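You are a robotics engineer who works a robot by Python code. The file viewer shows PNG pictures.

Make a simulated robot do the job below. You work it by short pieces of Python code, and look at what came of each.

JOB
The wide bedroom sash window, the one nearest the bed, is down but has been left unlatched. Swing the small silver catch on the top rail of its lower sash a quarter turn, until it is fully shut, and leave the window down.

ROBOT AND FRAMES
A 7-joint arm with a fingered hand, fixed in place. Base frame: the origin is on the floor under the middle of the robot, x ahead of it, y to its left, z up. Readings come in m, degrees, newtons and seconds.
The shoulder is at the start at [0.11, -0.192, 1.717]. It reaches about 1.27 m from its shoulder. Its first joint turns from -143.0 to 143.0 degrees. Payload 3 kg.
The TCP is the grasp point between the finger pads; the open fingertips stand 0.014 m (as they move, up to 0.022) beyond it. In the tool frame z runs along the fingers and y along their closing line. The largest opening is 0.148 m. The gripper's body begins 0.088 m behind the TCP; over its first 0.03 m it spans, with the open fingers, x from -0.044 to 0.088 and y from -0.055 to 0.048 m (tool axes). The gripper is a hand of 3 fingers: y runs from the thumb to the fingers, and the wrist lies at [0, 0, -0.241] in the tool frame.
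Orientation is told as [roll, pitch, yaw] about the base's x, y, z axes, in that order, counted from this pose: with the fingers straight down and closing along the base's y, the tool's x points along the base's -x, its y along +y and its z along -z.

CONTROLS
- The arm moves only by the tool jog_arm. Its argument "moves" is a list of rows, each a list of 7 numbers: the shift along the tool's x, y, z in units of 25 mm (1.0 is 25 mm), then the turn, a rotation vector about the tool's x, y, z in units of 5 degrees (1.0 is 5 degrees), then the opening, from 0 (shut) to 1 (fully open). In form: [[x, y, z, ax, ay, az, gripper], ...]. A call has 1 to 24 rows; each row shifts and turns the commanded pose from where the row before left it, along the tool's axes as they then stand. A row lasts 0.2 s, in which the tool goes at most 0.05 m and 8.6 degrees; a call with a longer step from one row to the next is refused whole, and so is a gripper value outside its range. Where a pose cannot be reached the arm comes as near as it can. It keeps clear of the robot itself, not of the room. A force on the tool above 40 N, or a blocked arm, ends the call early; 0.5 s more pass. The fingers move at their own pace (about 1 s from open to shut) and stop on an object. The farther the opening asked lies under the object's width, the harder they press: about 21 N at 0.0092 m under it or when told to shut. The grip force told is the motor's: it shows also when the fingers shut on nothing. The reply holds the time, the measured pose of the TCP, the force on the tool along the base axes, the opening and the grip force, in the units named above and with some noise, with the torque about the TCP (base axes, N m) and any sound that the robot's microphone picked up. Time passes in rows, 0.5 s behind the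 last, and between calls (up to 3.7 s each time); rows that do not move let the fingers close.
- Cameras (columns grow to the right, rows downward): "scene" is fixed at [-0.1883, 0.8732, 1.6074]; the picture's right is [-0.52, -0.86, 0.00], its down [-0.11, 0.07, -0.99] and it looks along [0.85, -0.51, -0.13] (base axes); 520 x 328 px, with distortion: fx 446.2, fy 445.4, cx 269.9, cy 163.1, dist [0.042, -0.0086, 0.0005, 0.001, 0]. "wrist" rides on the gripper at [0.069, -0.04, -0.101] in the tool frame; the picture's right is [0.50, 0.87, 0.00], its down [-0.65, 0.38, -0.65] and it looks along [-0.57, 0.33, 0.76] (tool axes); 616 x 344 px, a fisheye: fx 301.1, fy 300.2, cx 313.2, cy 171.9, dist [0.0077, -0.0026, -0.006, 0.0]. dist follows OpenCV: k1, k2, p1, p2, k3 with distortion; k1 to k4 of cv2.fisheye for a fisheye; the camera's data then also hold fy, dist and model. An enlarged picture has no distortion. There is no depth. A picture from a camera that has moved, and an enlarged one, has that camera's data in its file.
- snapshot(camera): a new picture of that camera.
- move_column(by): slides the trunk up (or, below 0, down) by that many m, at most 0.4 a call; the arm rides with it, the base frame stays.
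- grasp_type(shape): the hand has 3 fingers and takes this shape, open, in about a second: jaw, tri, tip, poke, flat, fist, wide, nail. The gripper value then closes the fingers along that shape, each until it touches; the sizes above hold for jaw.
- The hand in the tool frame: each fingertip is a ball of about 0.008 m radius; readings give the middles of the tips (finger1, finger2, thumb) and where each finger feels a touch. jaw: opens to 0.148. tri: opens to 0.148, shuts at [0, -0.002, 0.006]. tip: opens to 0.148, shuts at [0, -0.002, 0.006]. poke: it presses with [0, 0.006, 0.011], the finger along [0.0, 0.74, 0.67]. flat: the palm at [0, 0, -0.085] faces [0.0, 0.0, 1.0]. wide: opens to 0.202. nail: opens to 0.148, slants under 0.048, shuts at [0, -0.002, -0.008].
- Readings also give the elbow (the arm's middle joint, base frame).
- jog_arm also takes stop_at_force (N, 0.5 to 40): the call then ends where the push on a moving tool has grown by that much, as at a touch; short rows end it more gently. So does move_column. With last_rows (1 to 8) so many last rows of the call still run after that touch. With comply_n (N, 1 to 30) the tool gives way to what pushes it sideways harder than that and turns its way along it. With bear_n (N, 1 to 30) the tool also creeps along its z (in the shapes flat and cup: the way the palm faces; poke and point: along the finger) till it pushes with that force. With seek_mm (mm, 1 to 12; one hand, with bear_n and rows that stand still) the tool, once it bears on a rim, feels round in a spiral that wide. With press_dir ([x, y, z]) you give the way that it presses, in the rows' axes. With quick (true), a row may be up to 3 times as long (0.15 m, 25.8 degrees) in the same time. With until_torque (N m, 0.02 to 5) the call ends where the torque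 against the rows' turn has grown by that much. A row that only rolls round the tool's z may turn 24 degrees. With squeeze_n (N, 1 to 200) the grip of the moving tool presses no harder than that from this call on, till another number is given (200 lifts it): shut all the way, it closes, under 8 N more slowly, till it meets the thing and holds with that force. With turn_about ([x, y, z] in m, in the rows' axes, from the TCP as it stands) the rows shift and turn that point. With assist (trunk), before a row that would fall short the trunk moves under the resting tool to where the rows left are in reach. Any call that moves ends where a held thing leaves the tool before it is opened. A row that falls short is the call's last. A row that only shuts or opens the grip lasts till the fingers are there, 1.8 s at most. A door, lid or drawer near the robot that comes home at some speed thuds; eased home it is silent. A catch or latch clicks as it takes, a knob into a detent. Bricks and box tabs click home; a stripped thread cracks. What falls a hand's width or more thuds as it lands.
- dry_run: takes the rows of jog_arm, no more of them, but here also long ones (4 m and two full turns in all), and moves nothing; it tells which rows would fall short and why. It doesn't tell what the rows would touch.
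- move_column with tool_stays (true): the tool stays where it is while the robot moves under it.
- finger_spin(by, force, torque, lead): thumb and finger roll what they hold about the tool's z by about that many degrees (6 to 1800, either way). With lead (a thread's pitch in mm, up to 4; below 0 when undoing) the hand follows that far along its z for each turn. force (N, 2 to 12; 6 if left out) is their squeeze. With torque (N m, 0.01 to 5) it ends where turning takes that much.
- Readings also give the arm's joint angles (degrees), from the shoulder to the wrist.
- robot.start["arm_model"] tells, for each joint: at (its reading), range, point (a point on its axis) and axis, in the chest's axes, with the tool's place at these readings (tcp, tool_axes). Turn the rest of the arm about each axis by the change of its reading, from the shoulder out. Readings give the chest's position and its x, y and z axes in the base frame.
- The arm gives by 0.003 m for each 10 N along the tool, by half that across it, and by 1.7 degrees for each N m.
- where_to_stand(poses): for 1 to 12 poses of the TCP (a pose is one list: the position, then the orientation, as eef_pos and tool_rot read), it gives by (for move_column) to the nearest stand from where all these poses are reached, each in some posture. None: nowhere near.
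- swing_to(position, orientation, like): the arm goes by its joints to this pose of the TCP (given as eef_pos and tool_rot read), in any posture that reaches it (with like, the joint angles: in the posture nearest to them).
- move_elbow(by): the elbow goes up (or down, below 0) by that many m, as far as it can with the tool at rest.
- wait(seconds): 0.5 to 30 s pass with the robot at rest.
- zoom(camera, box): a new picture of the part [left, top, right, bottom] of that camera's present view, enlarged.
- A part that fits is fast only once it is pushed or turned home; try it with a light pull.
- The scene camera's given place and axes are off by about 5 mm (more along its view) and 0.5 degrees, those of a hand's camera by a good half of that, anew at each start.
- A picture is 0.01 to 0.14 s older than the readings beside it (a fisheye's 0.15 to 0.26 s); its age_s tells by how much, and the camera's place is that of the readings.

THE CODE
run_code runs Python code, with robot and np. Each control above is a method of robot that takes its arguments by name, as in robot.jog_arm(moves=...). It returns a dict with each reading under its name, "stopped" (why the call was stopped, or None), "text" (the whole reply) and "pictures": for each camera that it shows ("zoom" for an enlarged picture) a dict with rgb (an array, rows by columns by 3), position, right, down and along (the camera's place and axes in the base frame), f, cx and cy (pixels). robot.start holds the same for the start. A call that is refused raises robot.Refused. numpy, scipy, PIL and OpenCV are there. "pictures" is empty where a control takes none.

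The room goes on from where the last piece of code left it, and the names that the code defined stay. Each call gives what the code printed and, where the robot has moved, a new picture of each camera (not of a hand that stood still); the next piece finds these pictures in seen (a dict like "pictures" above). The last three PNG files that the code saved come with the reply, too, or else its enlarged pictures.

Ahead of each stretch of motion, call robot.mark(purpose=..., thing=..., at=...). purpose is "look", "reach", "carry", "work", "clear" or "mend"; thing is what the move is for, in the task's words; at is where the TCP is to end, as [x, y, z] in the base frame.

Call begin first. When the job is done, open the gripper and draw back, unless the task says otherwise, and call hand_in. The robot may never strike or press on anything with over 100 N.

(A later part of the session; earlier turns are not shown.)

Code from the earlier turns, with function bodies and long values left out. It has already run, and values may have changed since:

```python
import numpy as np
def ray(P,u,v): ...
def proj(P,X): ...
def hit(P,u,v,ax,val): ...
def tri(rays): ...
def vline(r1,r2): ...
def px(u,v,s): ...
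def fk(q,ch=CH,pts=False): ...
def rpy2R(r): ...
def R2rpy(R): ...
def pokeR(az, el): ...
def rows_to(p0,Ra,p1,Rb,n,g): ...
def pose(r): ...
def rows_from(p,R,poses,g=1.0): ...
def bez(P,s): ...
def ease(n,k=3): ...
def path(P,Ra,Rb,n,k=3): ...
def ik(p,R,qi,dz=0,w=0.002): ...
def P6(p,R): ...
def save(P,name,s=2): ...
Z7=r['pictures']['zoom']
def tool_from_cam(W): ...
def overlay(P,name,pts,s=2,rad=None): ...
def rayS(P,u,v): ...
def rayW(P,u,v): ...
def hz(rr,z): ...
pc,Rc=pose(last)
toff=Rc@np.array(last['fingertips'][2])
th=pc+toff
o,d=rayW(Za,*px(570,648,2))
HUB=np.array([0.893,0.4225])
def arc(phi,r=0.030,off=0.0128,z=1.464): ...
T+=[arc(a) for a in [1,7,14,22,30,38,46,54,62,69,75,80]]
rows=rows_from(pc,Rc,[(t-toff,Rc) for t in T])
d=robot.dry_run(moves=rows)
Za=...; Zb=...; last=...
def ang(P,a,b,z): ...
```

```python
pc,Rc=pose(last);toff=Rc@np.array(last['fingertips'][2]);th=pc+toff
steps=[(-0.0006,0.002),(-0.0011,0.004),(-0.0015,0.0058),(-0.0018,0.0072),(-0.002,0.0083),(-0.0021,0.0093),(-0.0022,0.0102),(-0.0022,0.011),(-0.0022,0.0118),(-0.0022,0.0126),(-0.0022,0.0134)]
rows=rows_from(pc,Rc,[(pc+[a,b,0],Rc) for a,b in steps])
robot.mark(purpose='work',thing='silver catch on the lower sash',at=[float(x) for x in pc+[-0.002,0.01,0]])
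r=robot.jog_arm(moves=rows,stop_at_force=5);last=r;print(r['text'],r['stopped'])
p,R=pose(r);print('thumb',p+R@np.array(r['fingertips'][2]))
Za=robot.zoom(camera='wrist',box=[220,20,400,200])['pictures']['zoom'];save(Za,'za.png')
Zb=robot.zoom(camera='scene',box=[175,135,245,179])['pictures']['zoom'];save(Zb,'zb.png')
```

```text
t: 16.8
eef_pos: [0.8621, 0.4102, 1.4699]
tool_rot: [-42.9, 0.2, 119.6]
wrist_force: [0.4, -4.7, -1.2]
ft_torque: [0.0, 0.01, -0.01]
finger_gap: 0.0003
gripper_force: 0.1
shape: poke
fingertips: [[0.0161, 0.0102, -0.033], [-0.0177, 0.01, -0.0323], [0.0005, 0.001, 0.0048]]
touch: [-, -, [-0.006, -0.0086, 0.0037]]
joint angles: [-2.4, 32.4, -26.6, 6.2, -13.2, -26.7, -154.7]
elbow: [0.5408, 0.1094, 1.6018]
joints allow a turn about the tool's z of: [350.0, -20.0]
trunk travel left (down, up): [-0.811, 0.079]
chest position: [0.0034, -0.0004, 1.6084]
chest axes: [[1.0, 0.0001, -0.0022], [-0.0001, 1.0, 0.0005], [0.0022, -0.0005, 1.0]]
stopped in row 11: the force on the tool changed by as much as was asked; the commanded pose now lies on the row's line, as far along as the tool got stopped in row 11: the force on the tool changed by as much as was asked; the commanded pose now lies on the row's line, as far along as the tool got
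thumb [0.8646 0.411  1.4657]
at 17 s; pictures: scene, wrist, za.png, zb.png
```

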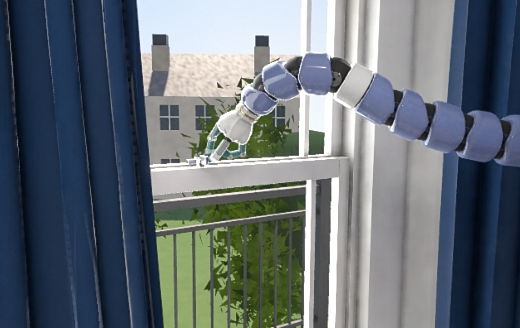

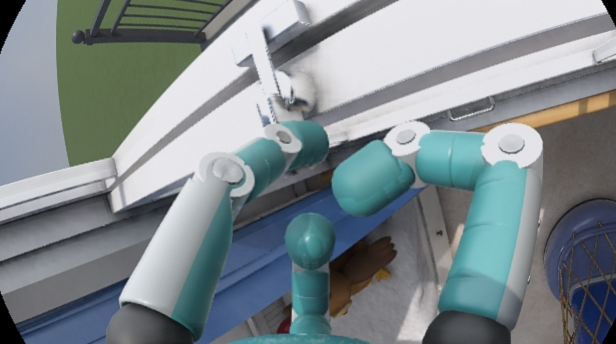

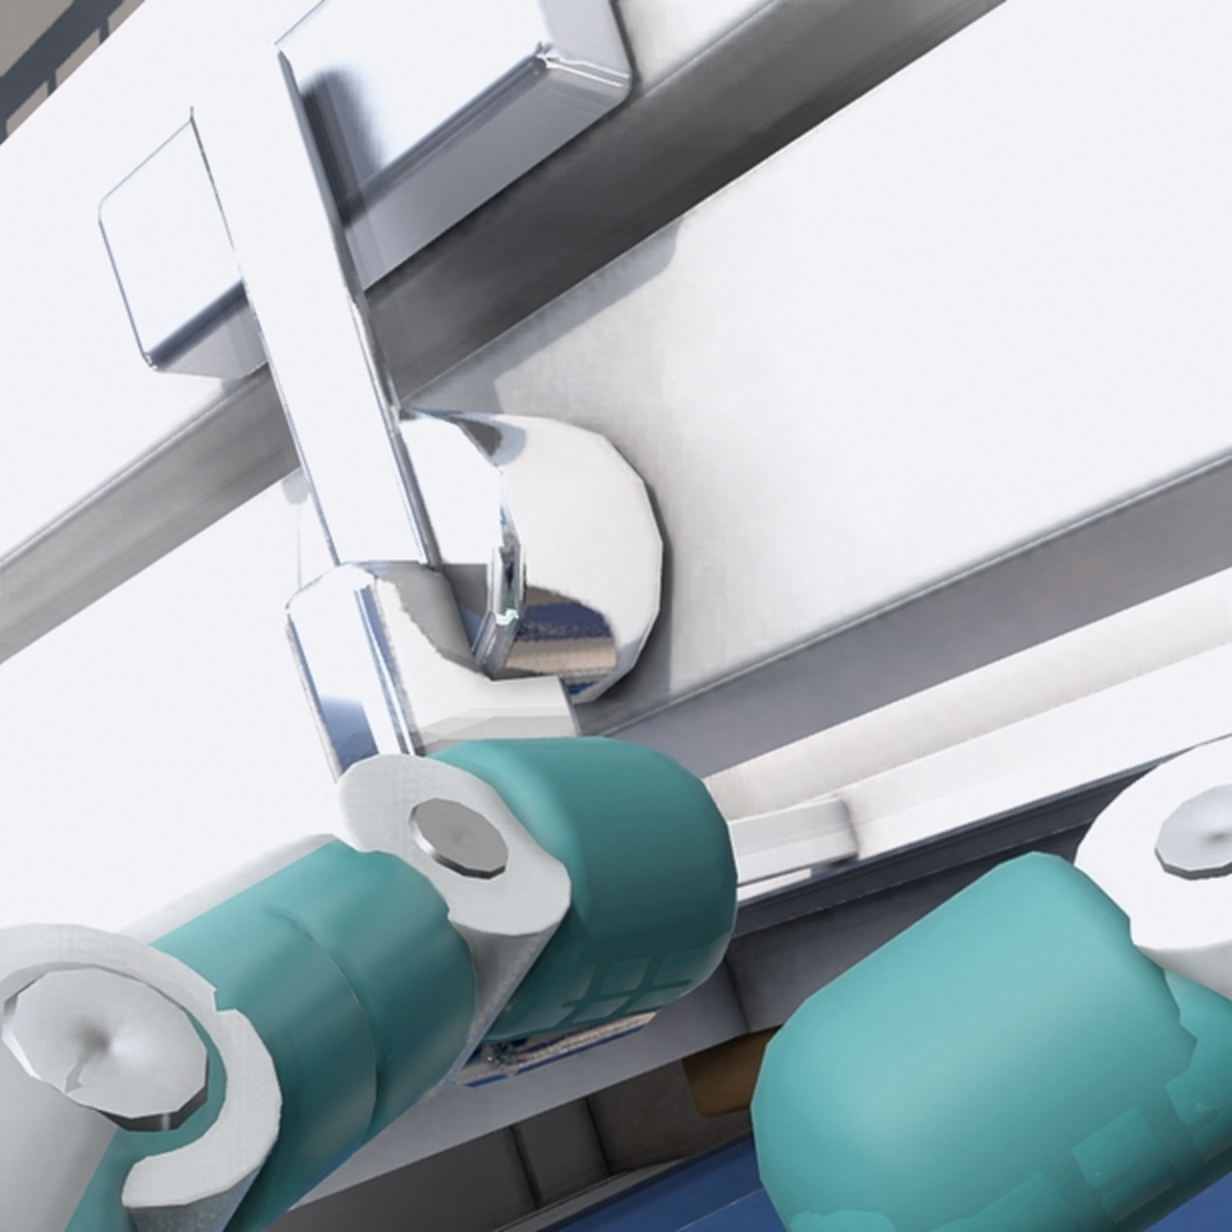

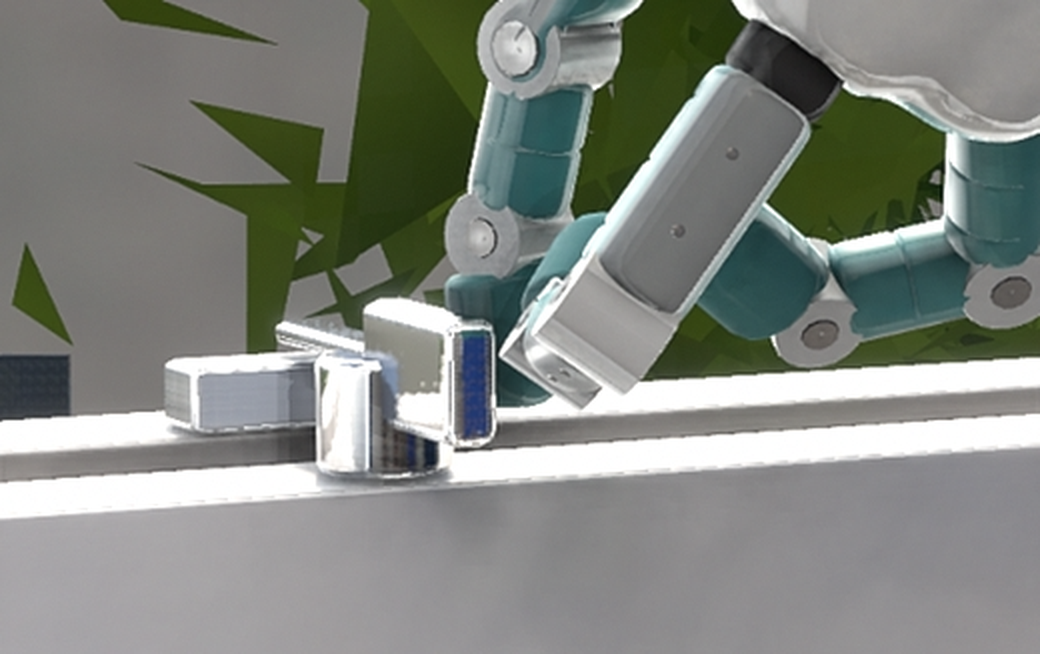

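```python
print(ang(Za,(425,560),(279,48),1.464))
print(ang(Za,(337,562),(192,112),1.464))
print('keeper edge',ang(Za,(545,58),(152,360),1.458))
print('keeper left side',ang(Za,(143,352),(100,212),1.458))
print('rail edge',ang(Za,(1228,452),(605,735),1.442))
```

```text
(array([0.8906, 0.4183, 1.464 ]), array([0.9294, 0.4167, 1.464 ]), np.float64(-2.2740756086874945))
(array([0.8939, 0.427 , 1.464 ]), array([0.9302, 0.4271, 1.464 ]), np.float64(0.20660536709671135))
keeper edge (array([0.9196, 0.3987, 1.458 ]), array([0.9198, 0.4463, 1.458 ]), np.float64(89.8128942080192))
keeper left side (array([0.9208, 0.4471, 1.458 ]), array([0.9333, 0.4469, 1.458 ]), np.float64(-1.1499215587507159))
rail edge (array([0.8775, 0.3665, 1.442 ]), array([0.8768, 0.4236, 1.442 ]), np.float64(90.71639260059446))
at 17 s; pictures: none, as the robot has not moved
```

```python
pc,Rc=pose(last)
pe=np.array([0.745,0.325,1.515])
PP=[(pc+[-0.0005,-0.004,0],Rc),(pc+[-0.002,-0.010,0.001],Rc)]
PP+=path([PP[-1][0],pc+[-0.012,-0.035,0.012],pe+[0.05,0.025,-0.008],pe],Rc,Rc,9,2)
rows=rows_from(pc,Rc,PP)
d=robot.dry_run(moves=rows);print(d['text'])
if d['text'].startswith('every row'):
    robot.mark(purpose='clear',thing='silver catch on the lower sash',at=[float(x) for x in pe])
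    r=robot.jog_arm(moves=rows);print(r['text'])
    if r['stopped'] is None:
        r=robot.grasp_type(shape='jaw');print(r['text'])
    last=r
    Zb=robot.zoom(camera='scene',box=[175,135,245,179])['pictures']['zoom'];save(Zb,'zb.png')
    Wn=robot.snapshot(camera='wrist')['pictures']['wrist'];u=proj(Wn,[0.9,0.4225,1.46]);print(u)
```

```text
would fall short: row 9, 10, 11 (row 9: joint 3, 7 at its end (1 is at the shoulder); short by 0.01 m and 0.0 degrees; another posture of the arm reaches the last pose; with assist the robot looks for a place from which the rows are in reach)
fingertips at the last pose, as now bent (base frame): [[0.726, 0.298, 1.53], [0.71, 0.327, 1.53], [0.747, 0.328, 1.509]]
at 17 s; pictures: scene, wrist
```

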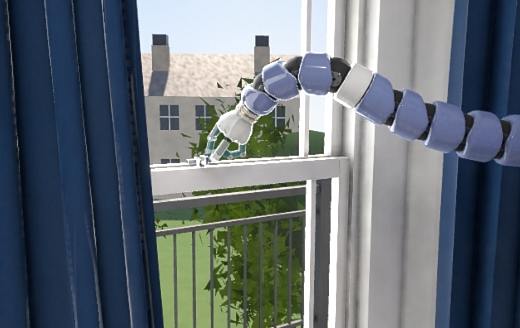

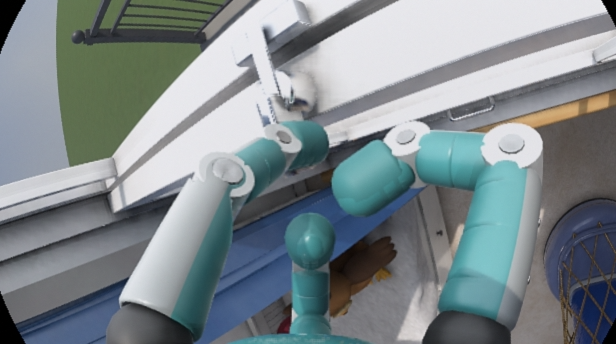

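```python
ok=False
for pe,az,el in [([0.755,0.36,1.53],15,50),([0.765,0.37,1.54],10,52),([0.775,0.38,1.54],10,52),([0.78,0.38,1.55],5,55)]:
    pe=np.array(pe)
    PP=[(pc+[-0.0005,-0.004,0],Rc),(pc+[-0.002,-0.010,0.001],Rc)]
    PP+=path([PP[-1][0],pc+[-0.012,-0.032,0.016],pe+[0.045,0.008,-0.016],pe],Rc,pokeR(az,el),9,2)
    rows=rows_from(pc,Rc,PP)
    d=robot.dry_run(moves=rows);print(pe,az,el,d['text'])
    if d['text'].startswith('every row'): ok=True;break
if ok:
    robot.mark(purpose='clear',thing='silver catch on the lower sash',at=[float(x) for x in pe])
    r=robot.jog_arm(moves=rows);print(r['text'])
    if r['stopped'] is None:
        r=robot.grasp_type(shape='jaw');print(r['text'])
    last=r
    Zb=robot.zoom(camera='scene',box=[175,135,245,179])['pictures']['zoom'];save(Zb,'zb.png')
    Wn=robot.snapshot(camera='wrist')['pictures']['wrist'];u=proj(Wn,[0.9,0.4225,1.46]);print(u)
```

```text
[0.755 0.36  1.53 ] 15 50 every row is in reach
fingertips at the last pose, as now bent (base frame): [[0.73, 0.339, 1.547], [0.722, 0.371, 1.546], [0.756, 0.362, 1.524]]
t: 20.2
eef_pos: [0.7545, 0.362, 1.5283]
tool_rot: [-40.2, 0.1, 105.2]
wrist_force: [0.5, 0.6, -0.5]
ft_torque: [0.01, 0.0, -0.01]
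finger_gap: 0.0003
gripper_force: 0.0
shape: poke
fingertips: [[0.0161, 0.0102, -0.033], [-0.0177, 0.01, -0.0323], [-0.0004, -0.0002, 0.0061]]
joint angles: [2.5, 30.1, -36.7, 11.9, -34.2, -36.3, -144.2]
elbow: [0.4572, 0.1243, 1.6081]
joints allow a turn about the tool's z of: [330.0, -30.0]
trunk travel left (down, up): [-0.811, 0.079]
chest position: [0.0028, 0.0009, 1.6181]
chest axes: [[1.0, 0.0, -0.0017], [0.0, 1.0, 0.0001], [0.0017, -0.0001, 1.0]]
t: 21.1
eef_pos: [0.7544, 0.3623, 1.5281]
tool_rot: [-40.2, 0.1, 105.2]
wrist_force: [0.2, -0.5, 0.0]
ft_torque: [-0.02, 0.02, 0.01]
finger_gap: 0.1462
gripper_force: 0.0
shape: jaw
fingertips: [[0.0694, 0.0382, 0.007], [-0.0693, 0.0387, 0.0074], [0.0001, -0.0789, 0.0067]]
joint angles: [1.0, 29.5, -36.3, 12.4, -36.2, -36.5, -145.7]
elbow: [0.4587, 0.1294, 1.6022]
trunk travel left (down, up): [-0.821, 0.069]
chest position: [0.003, -0.0007, 1.6203]
chest axes: [[1.0, 0.0, -0.0017], [0.0, 1.0, 0.0], [0.0017, 0.0, 1.0]]
[225.2482  29.1133]
at 21 s; pictures: scene, wrist, zb.png
```

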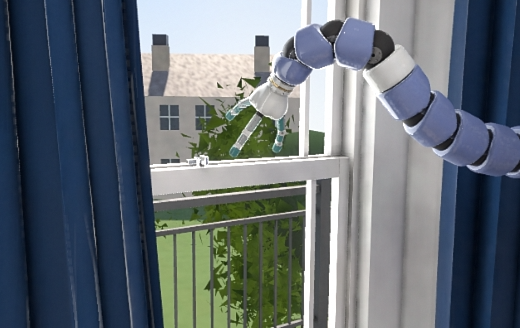

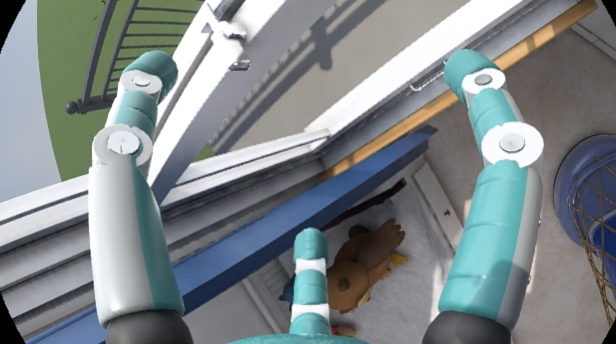

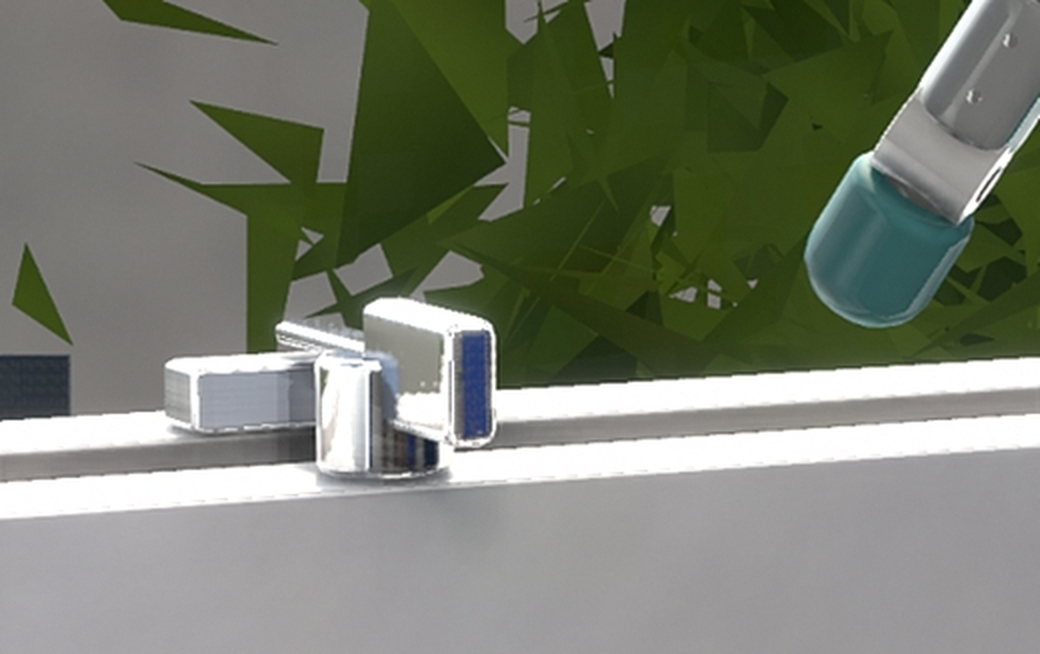

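Request:
hand_in()

```text
Handed in.
```

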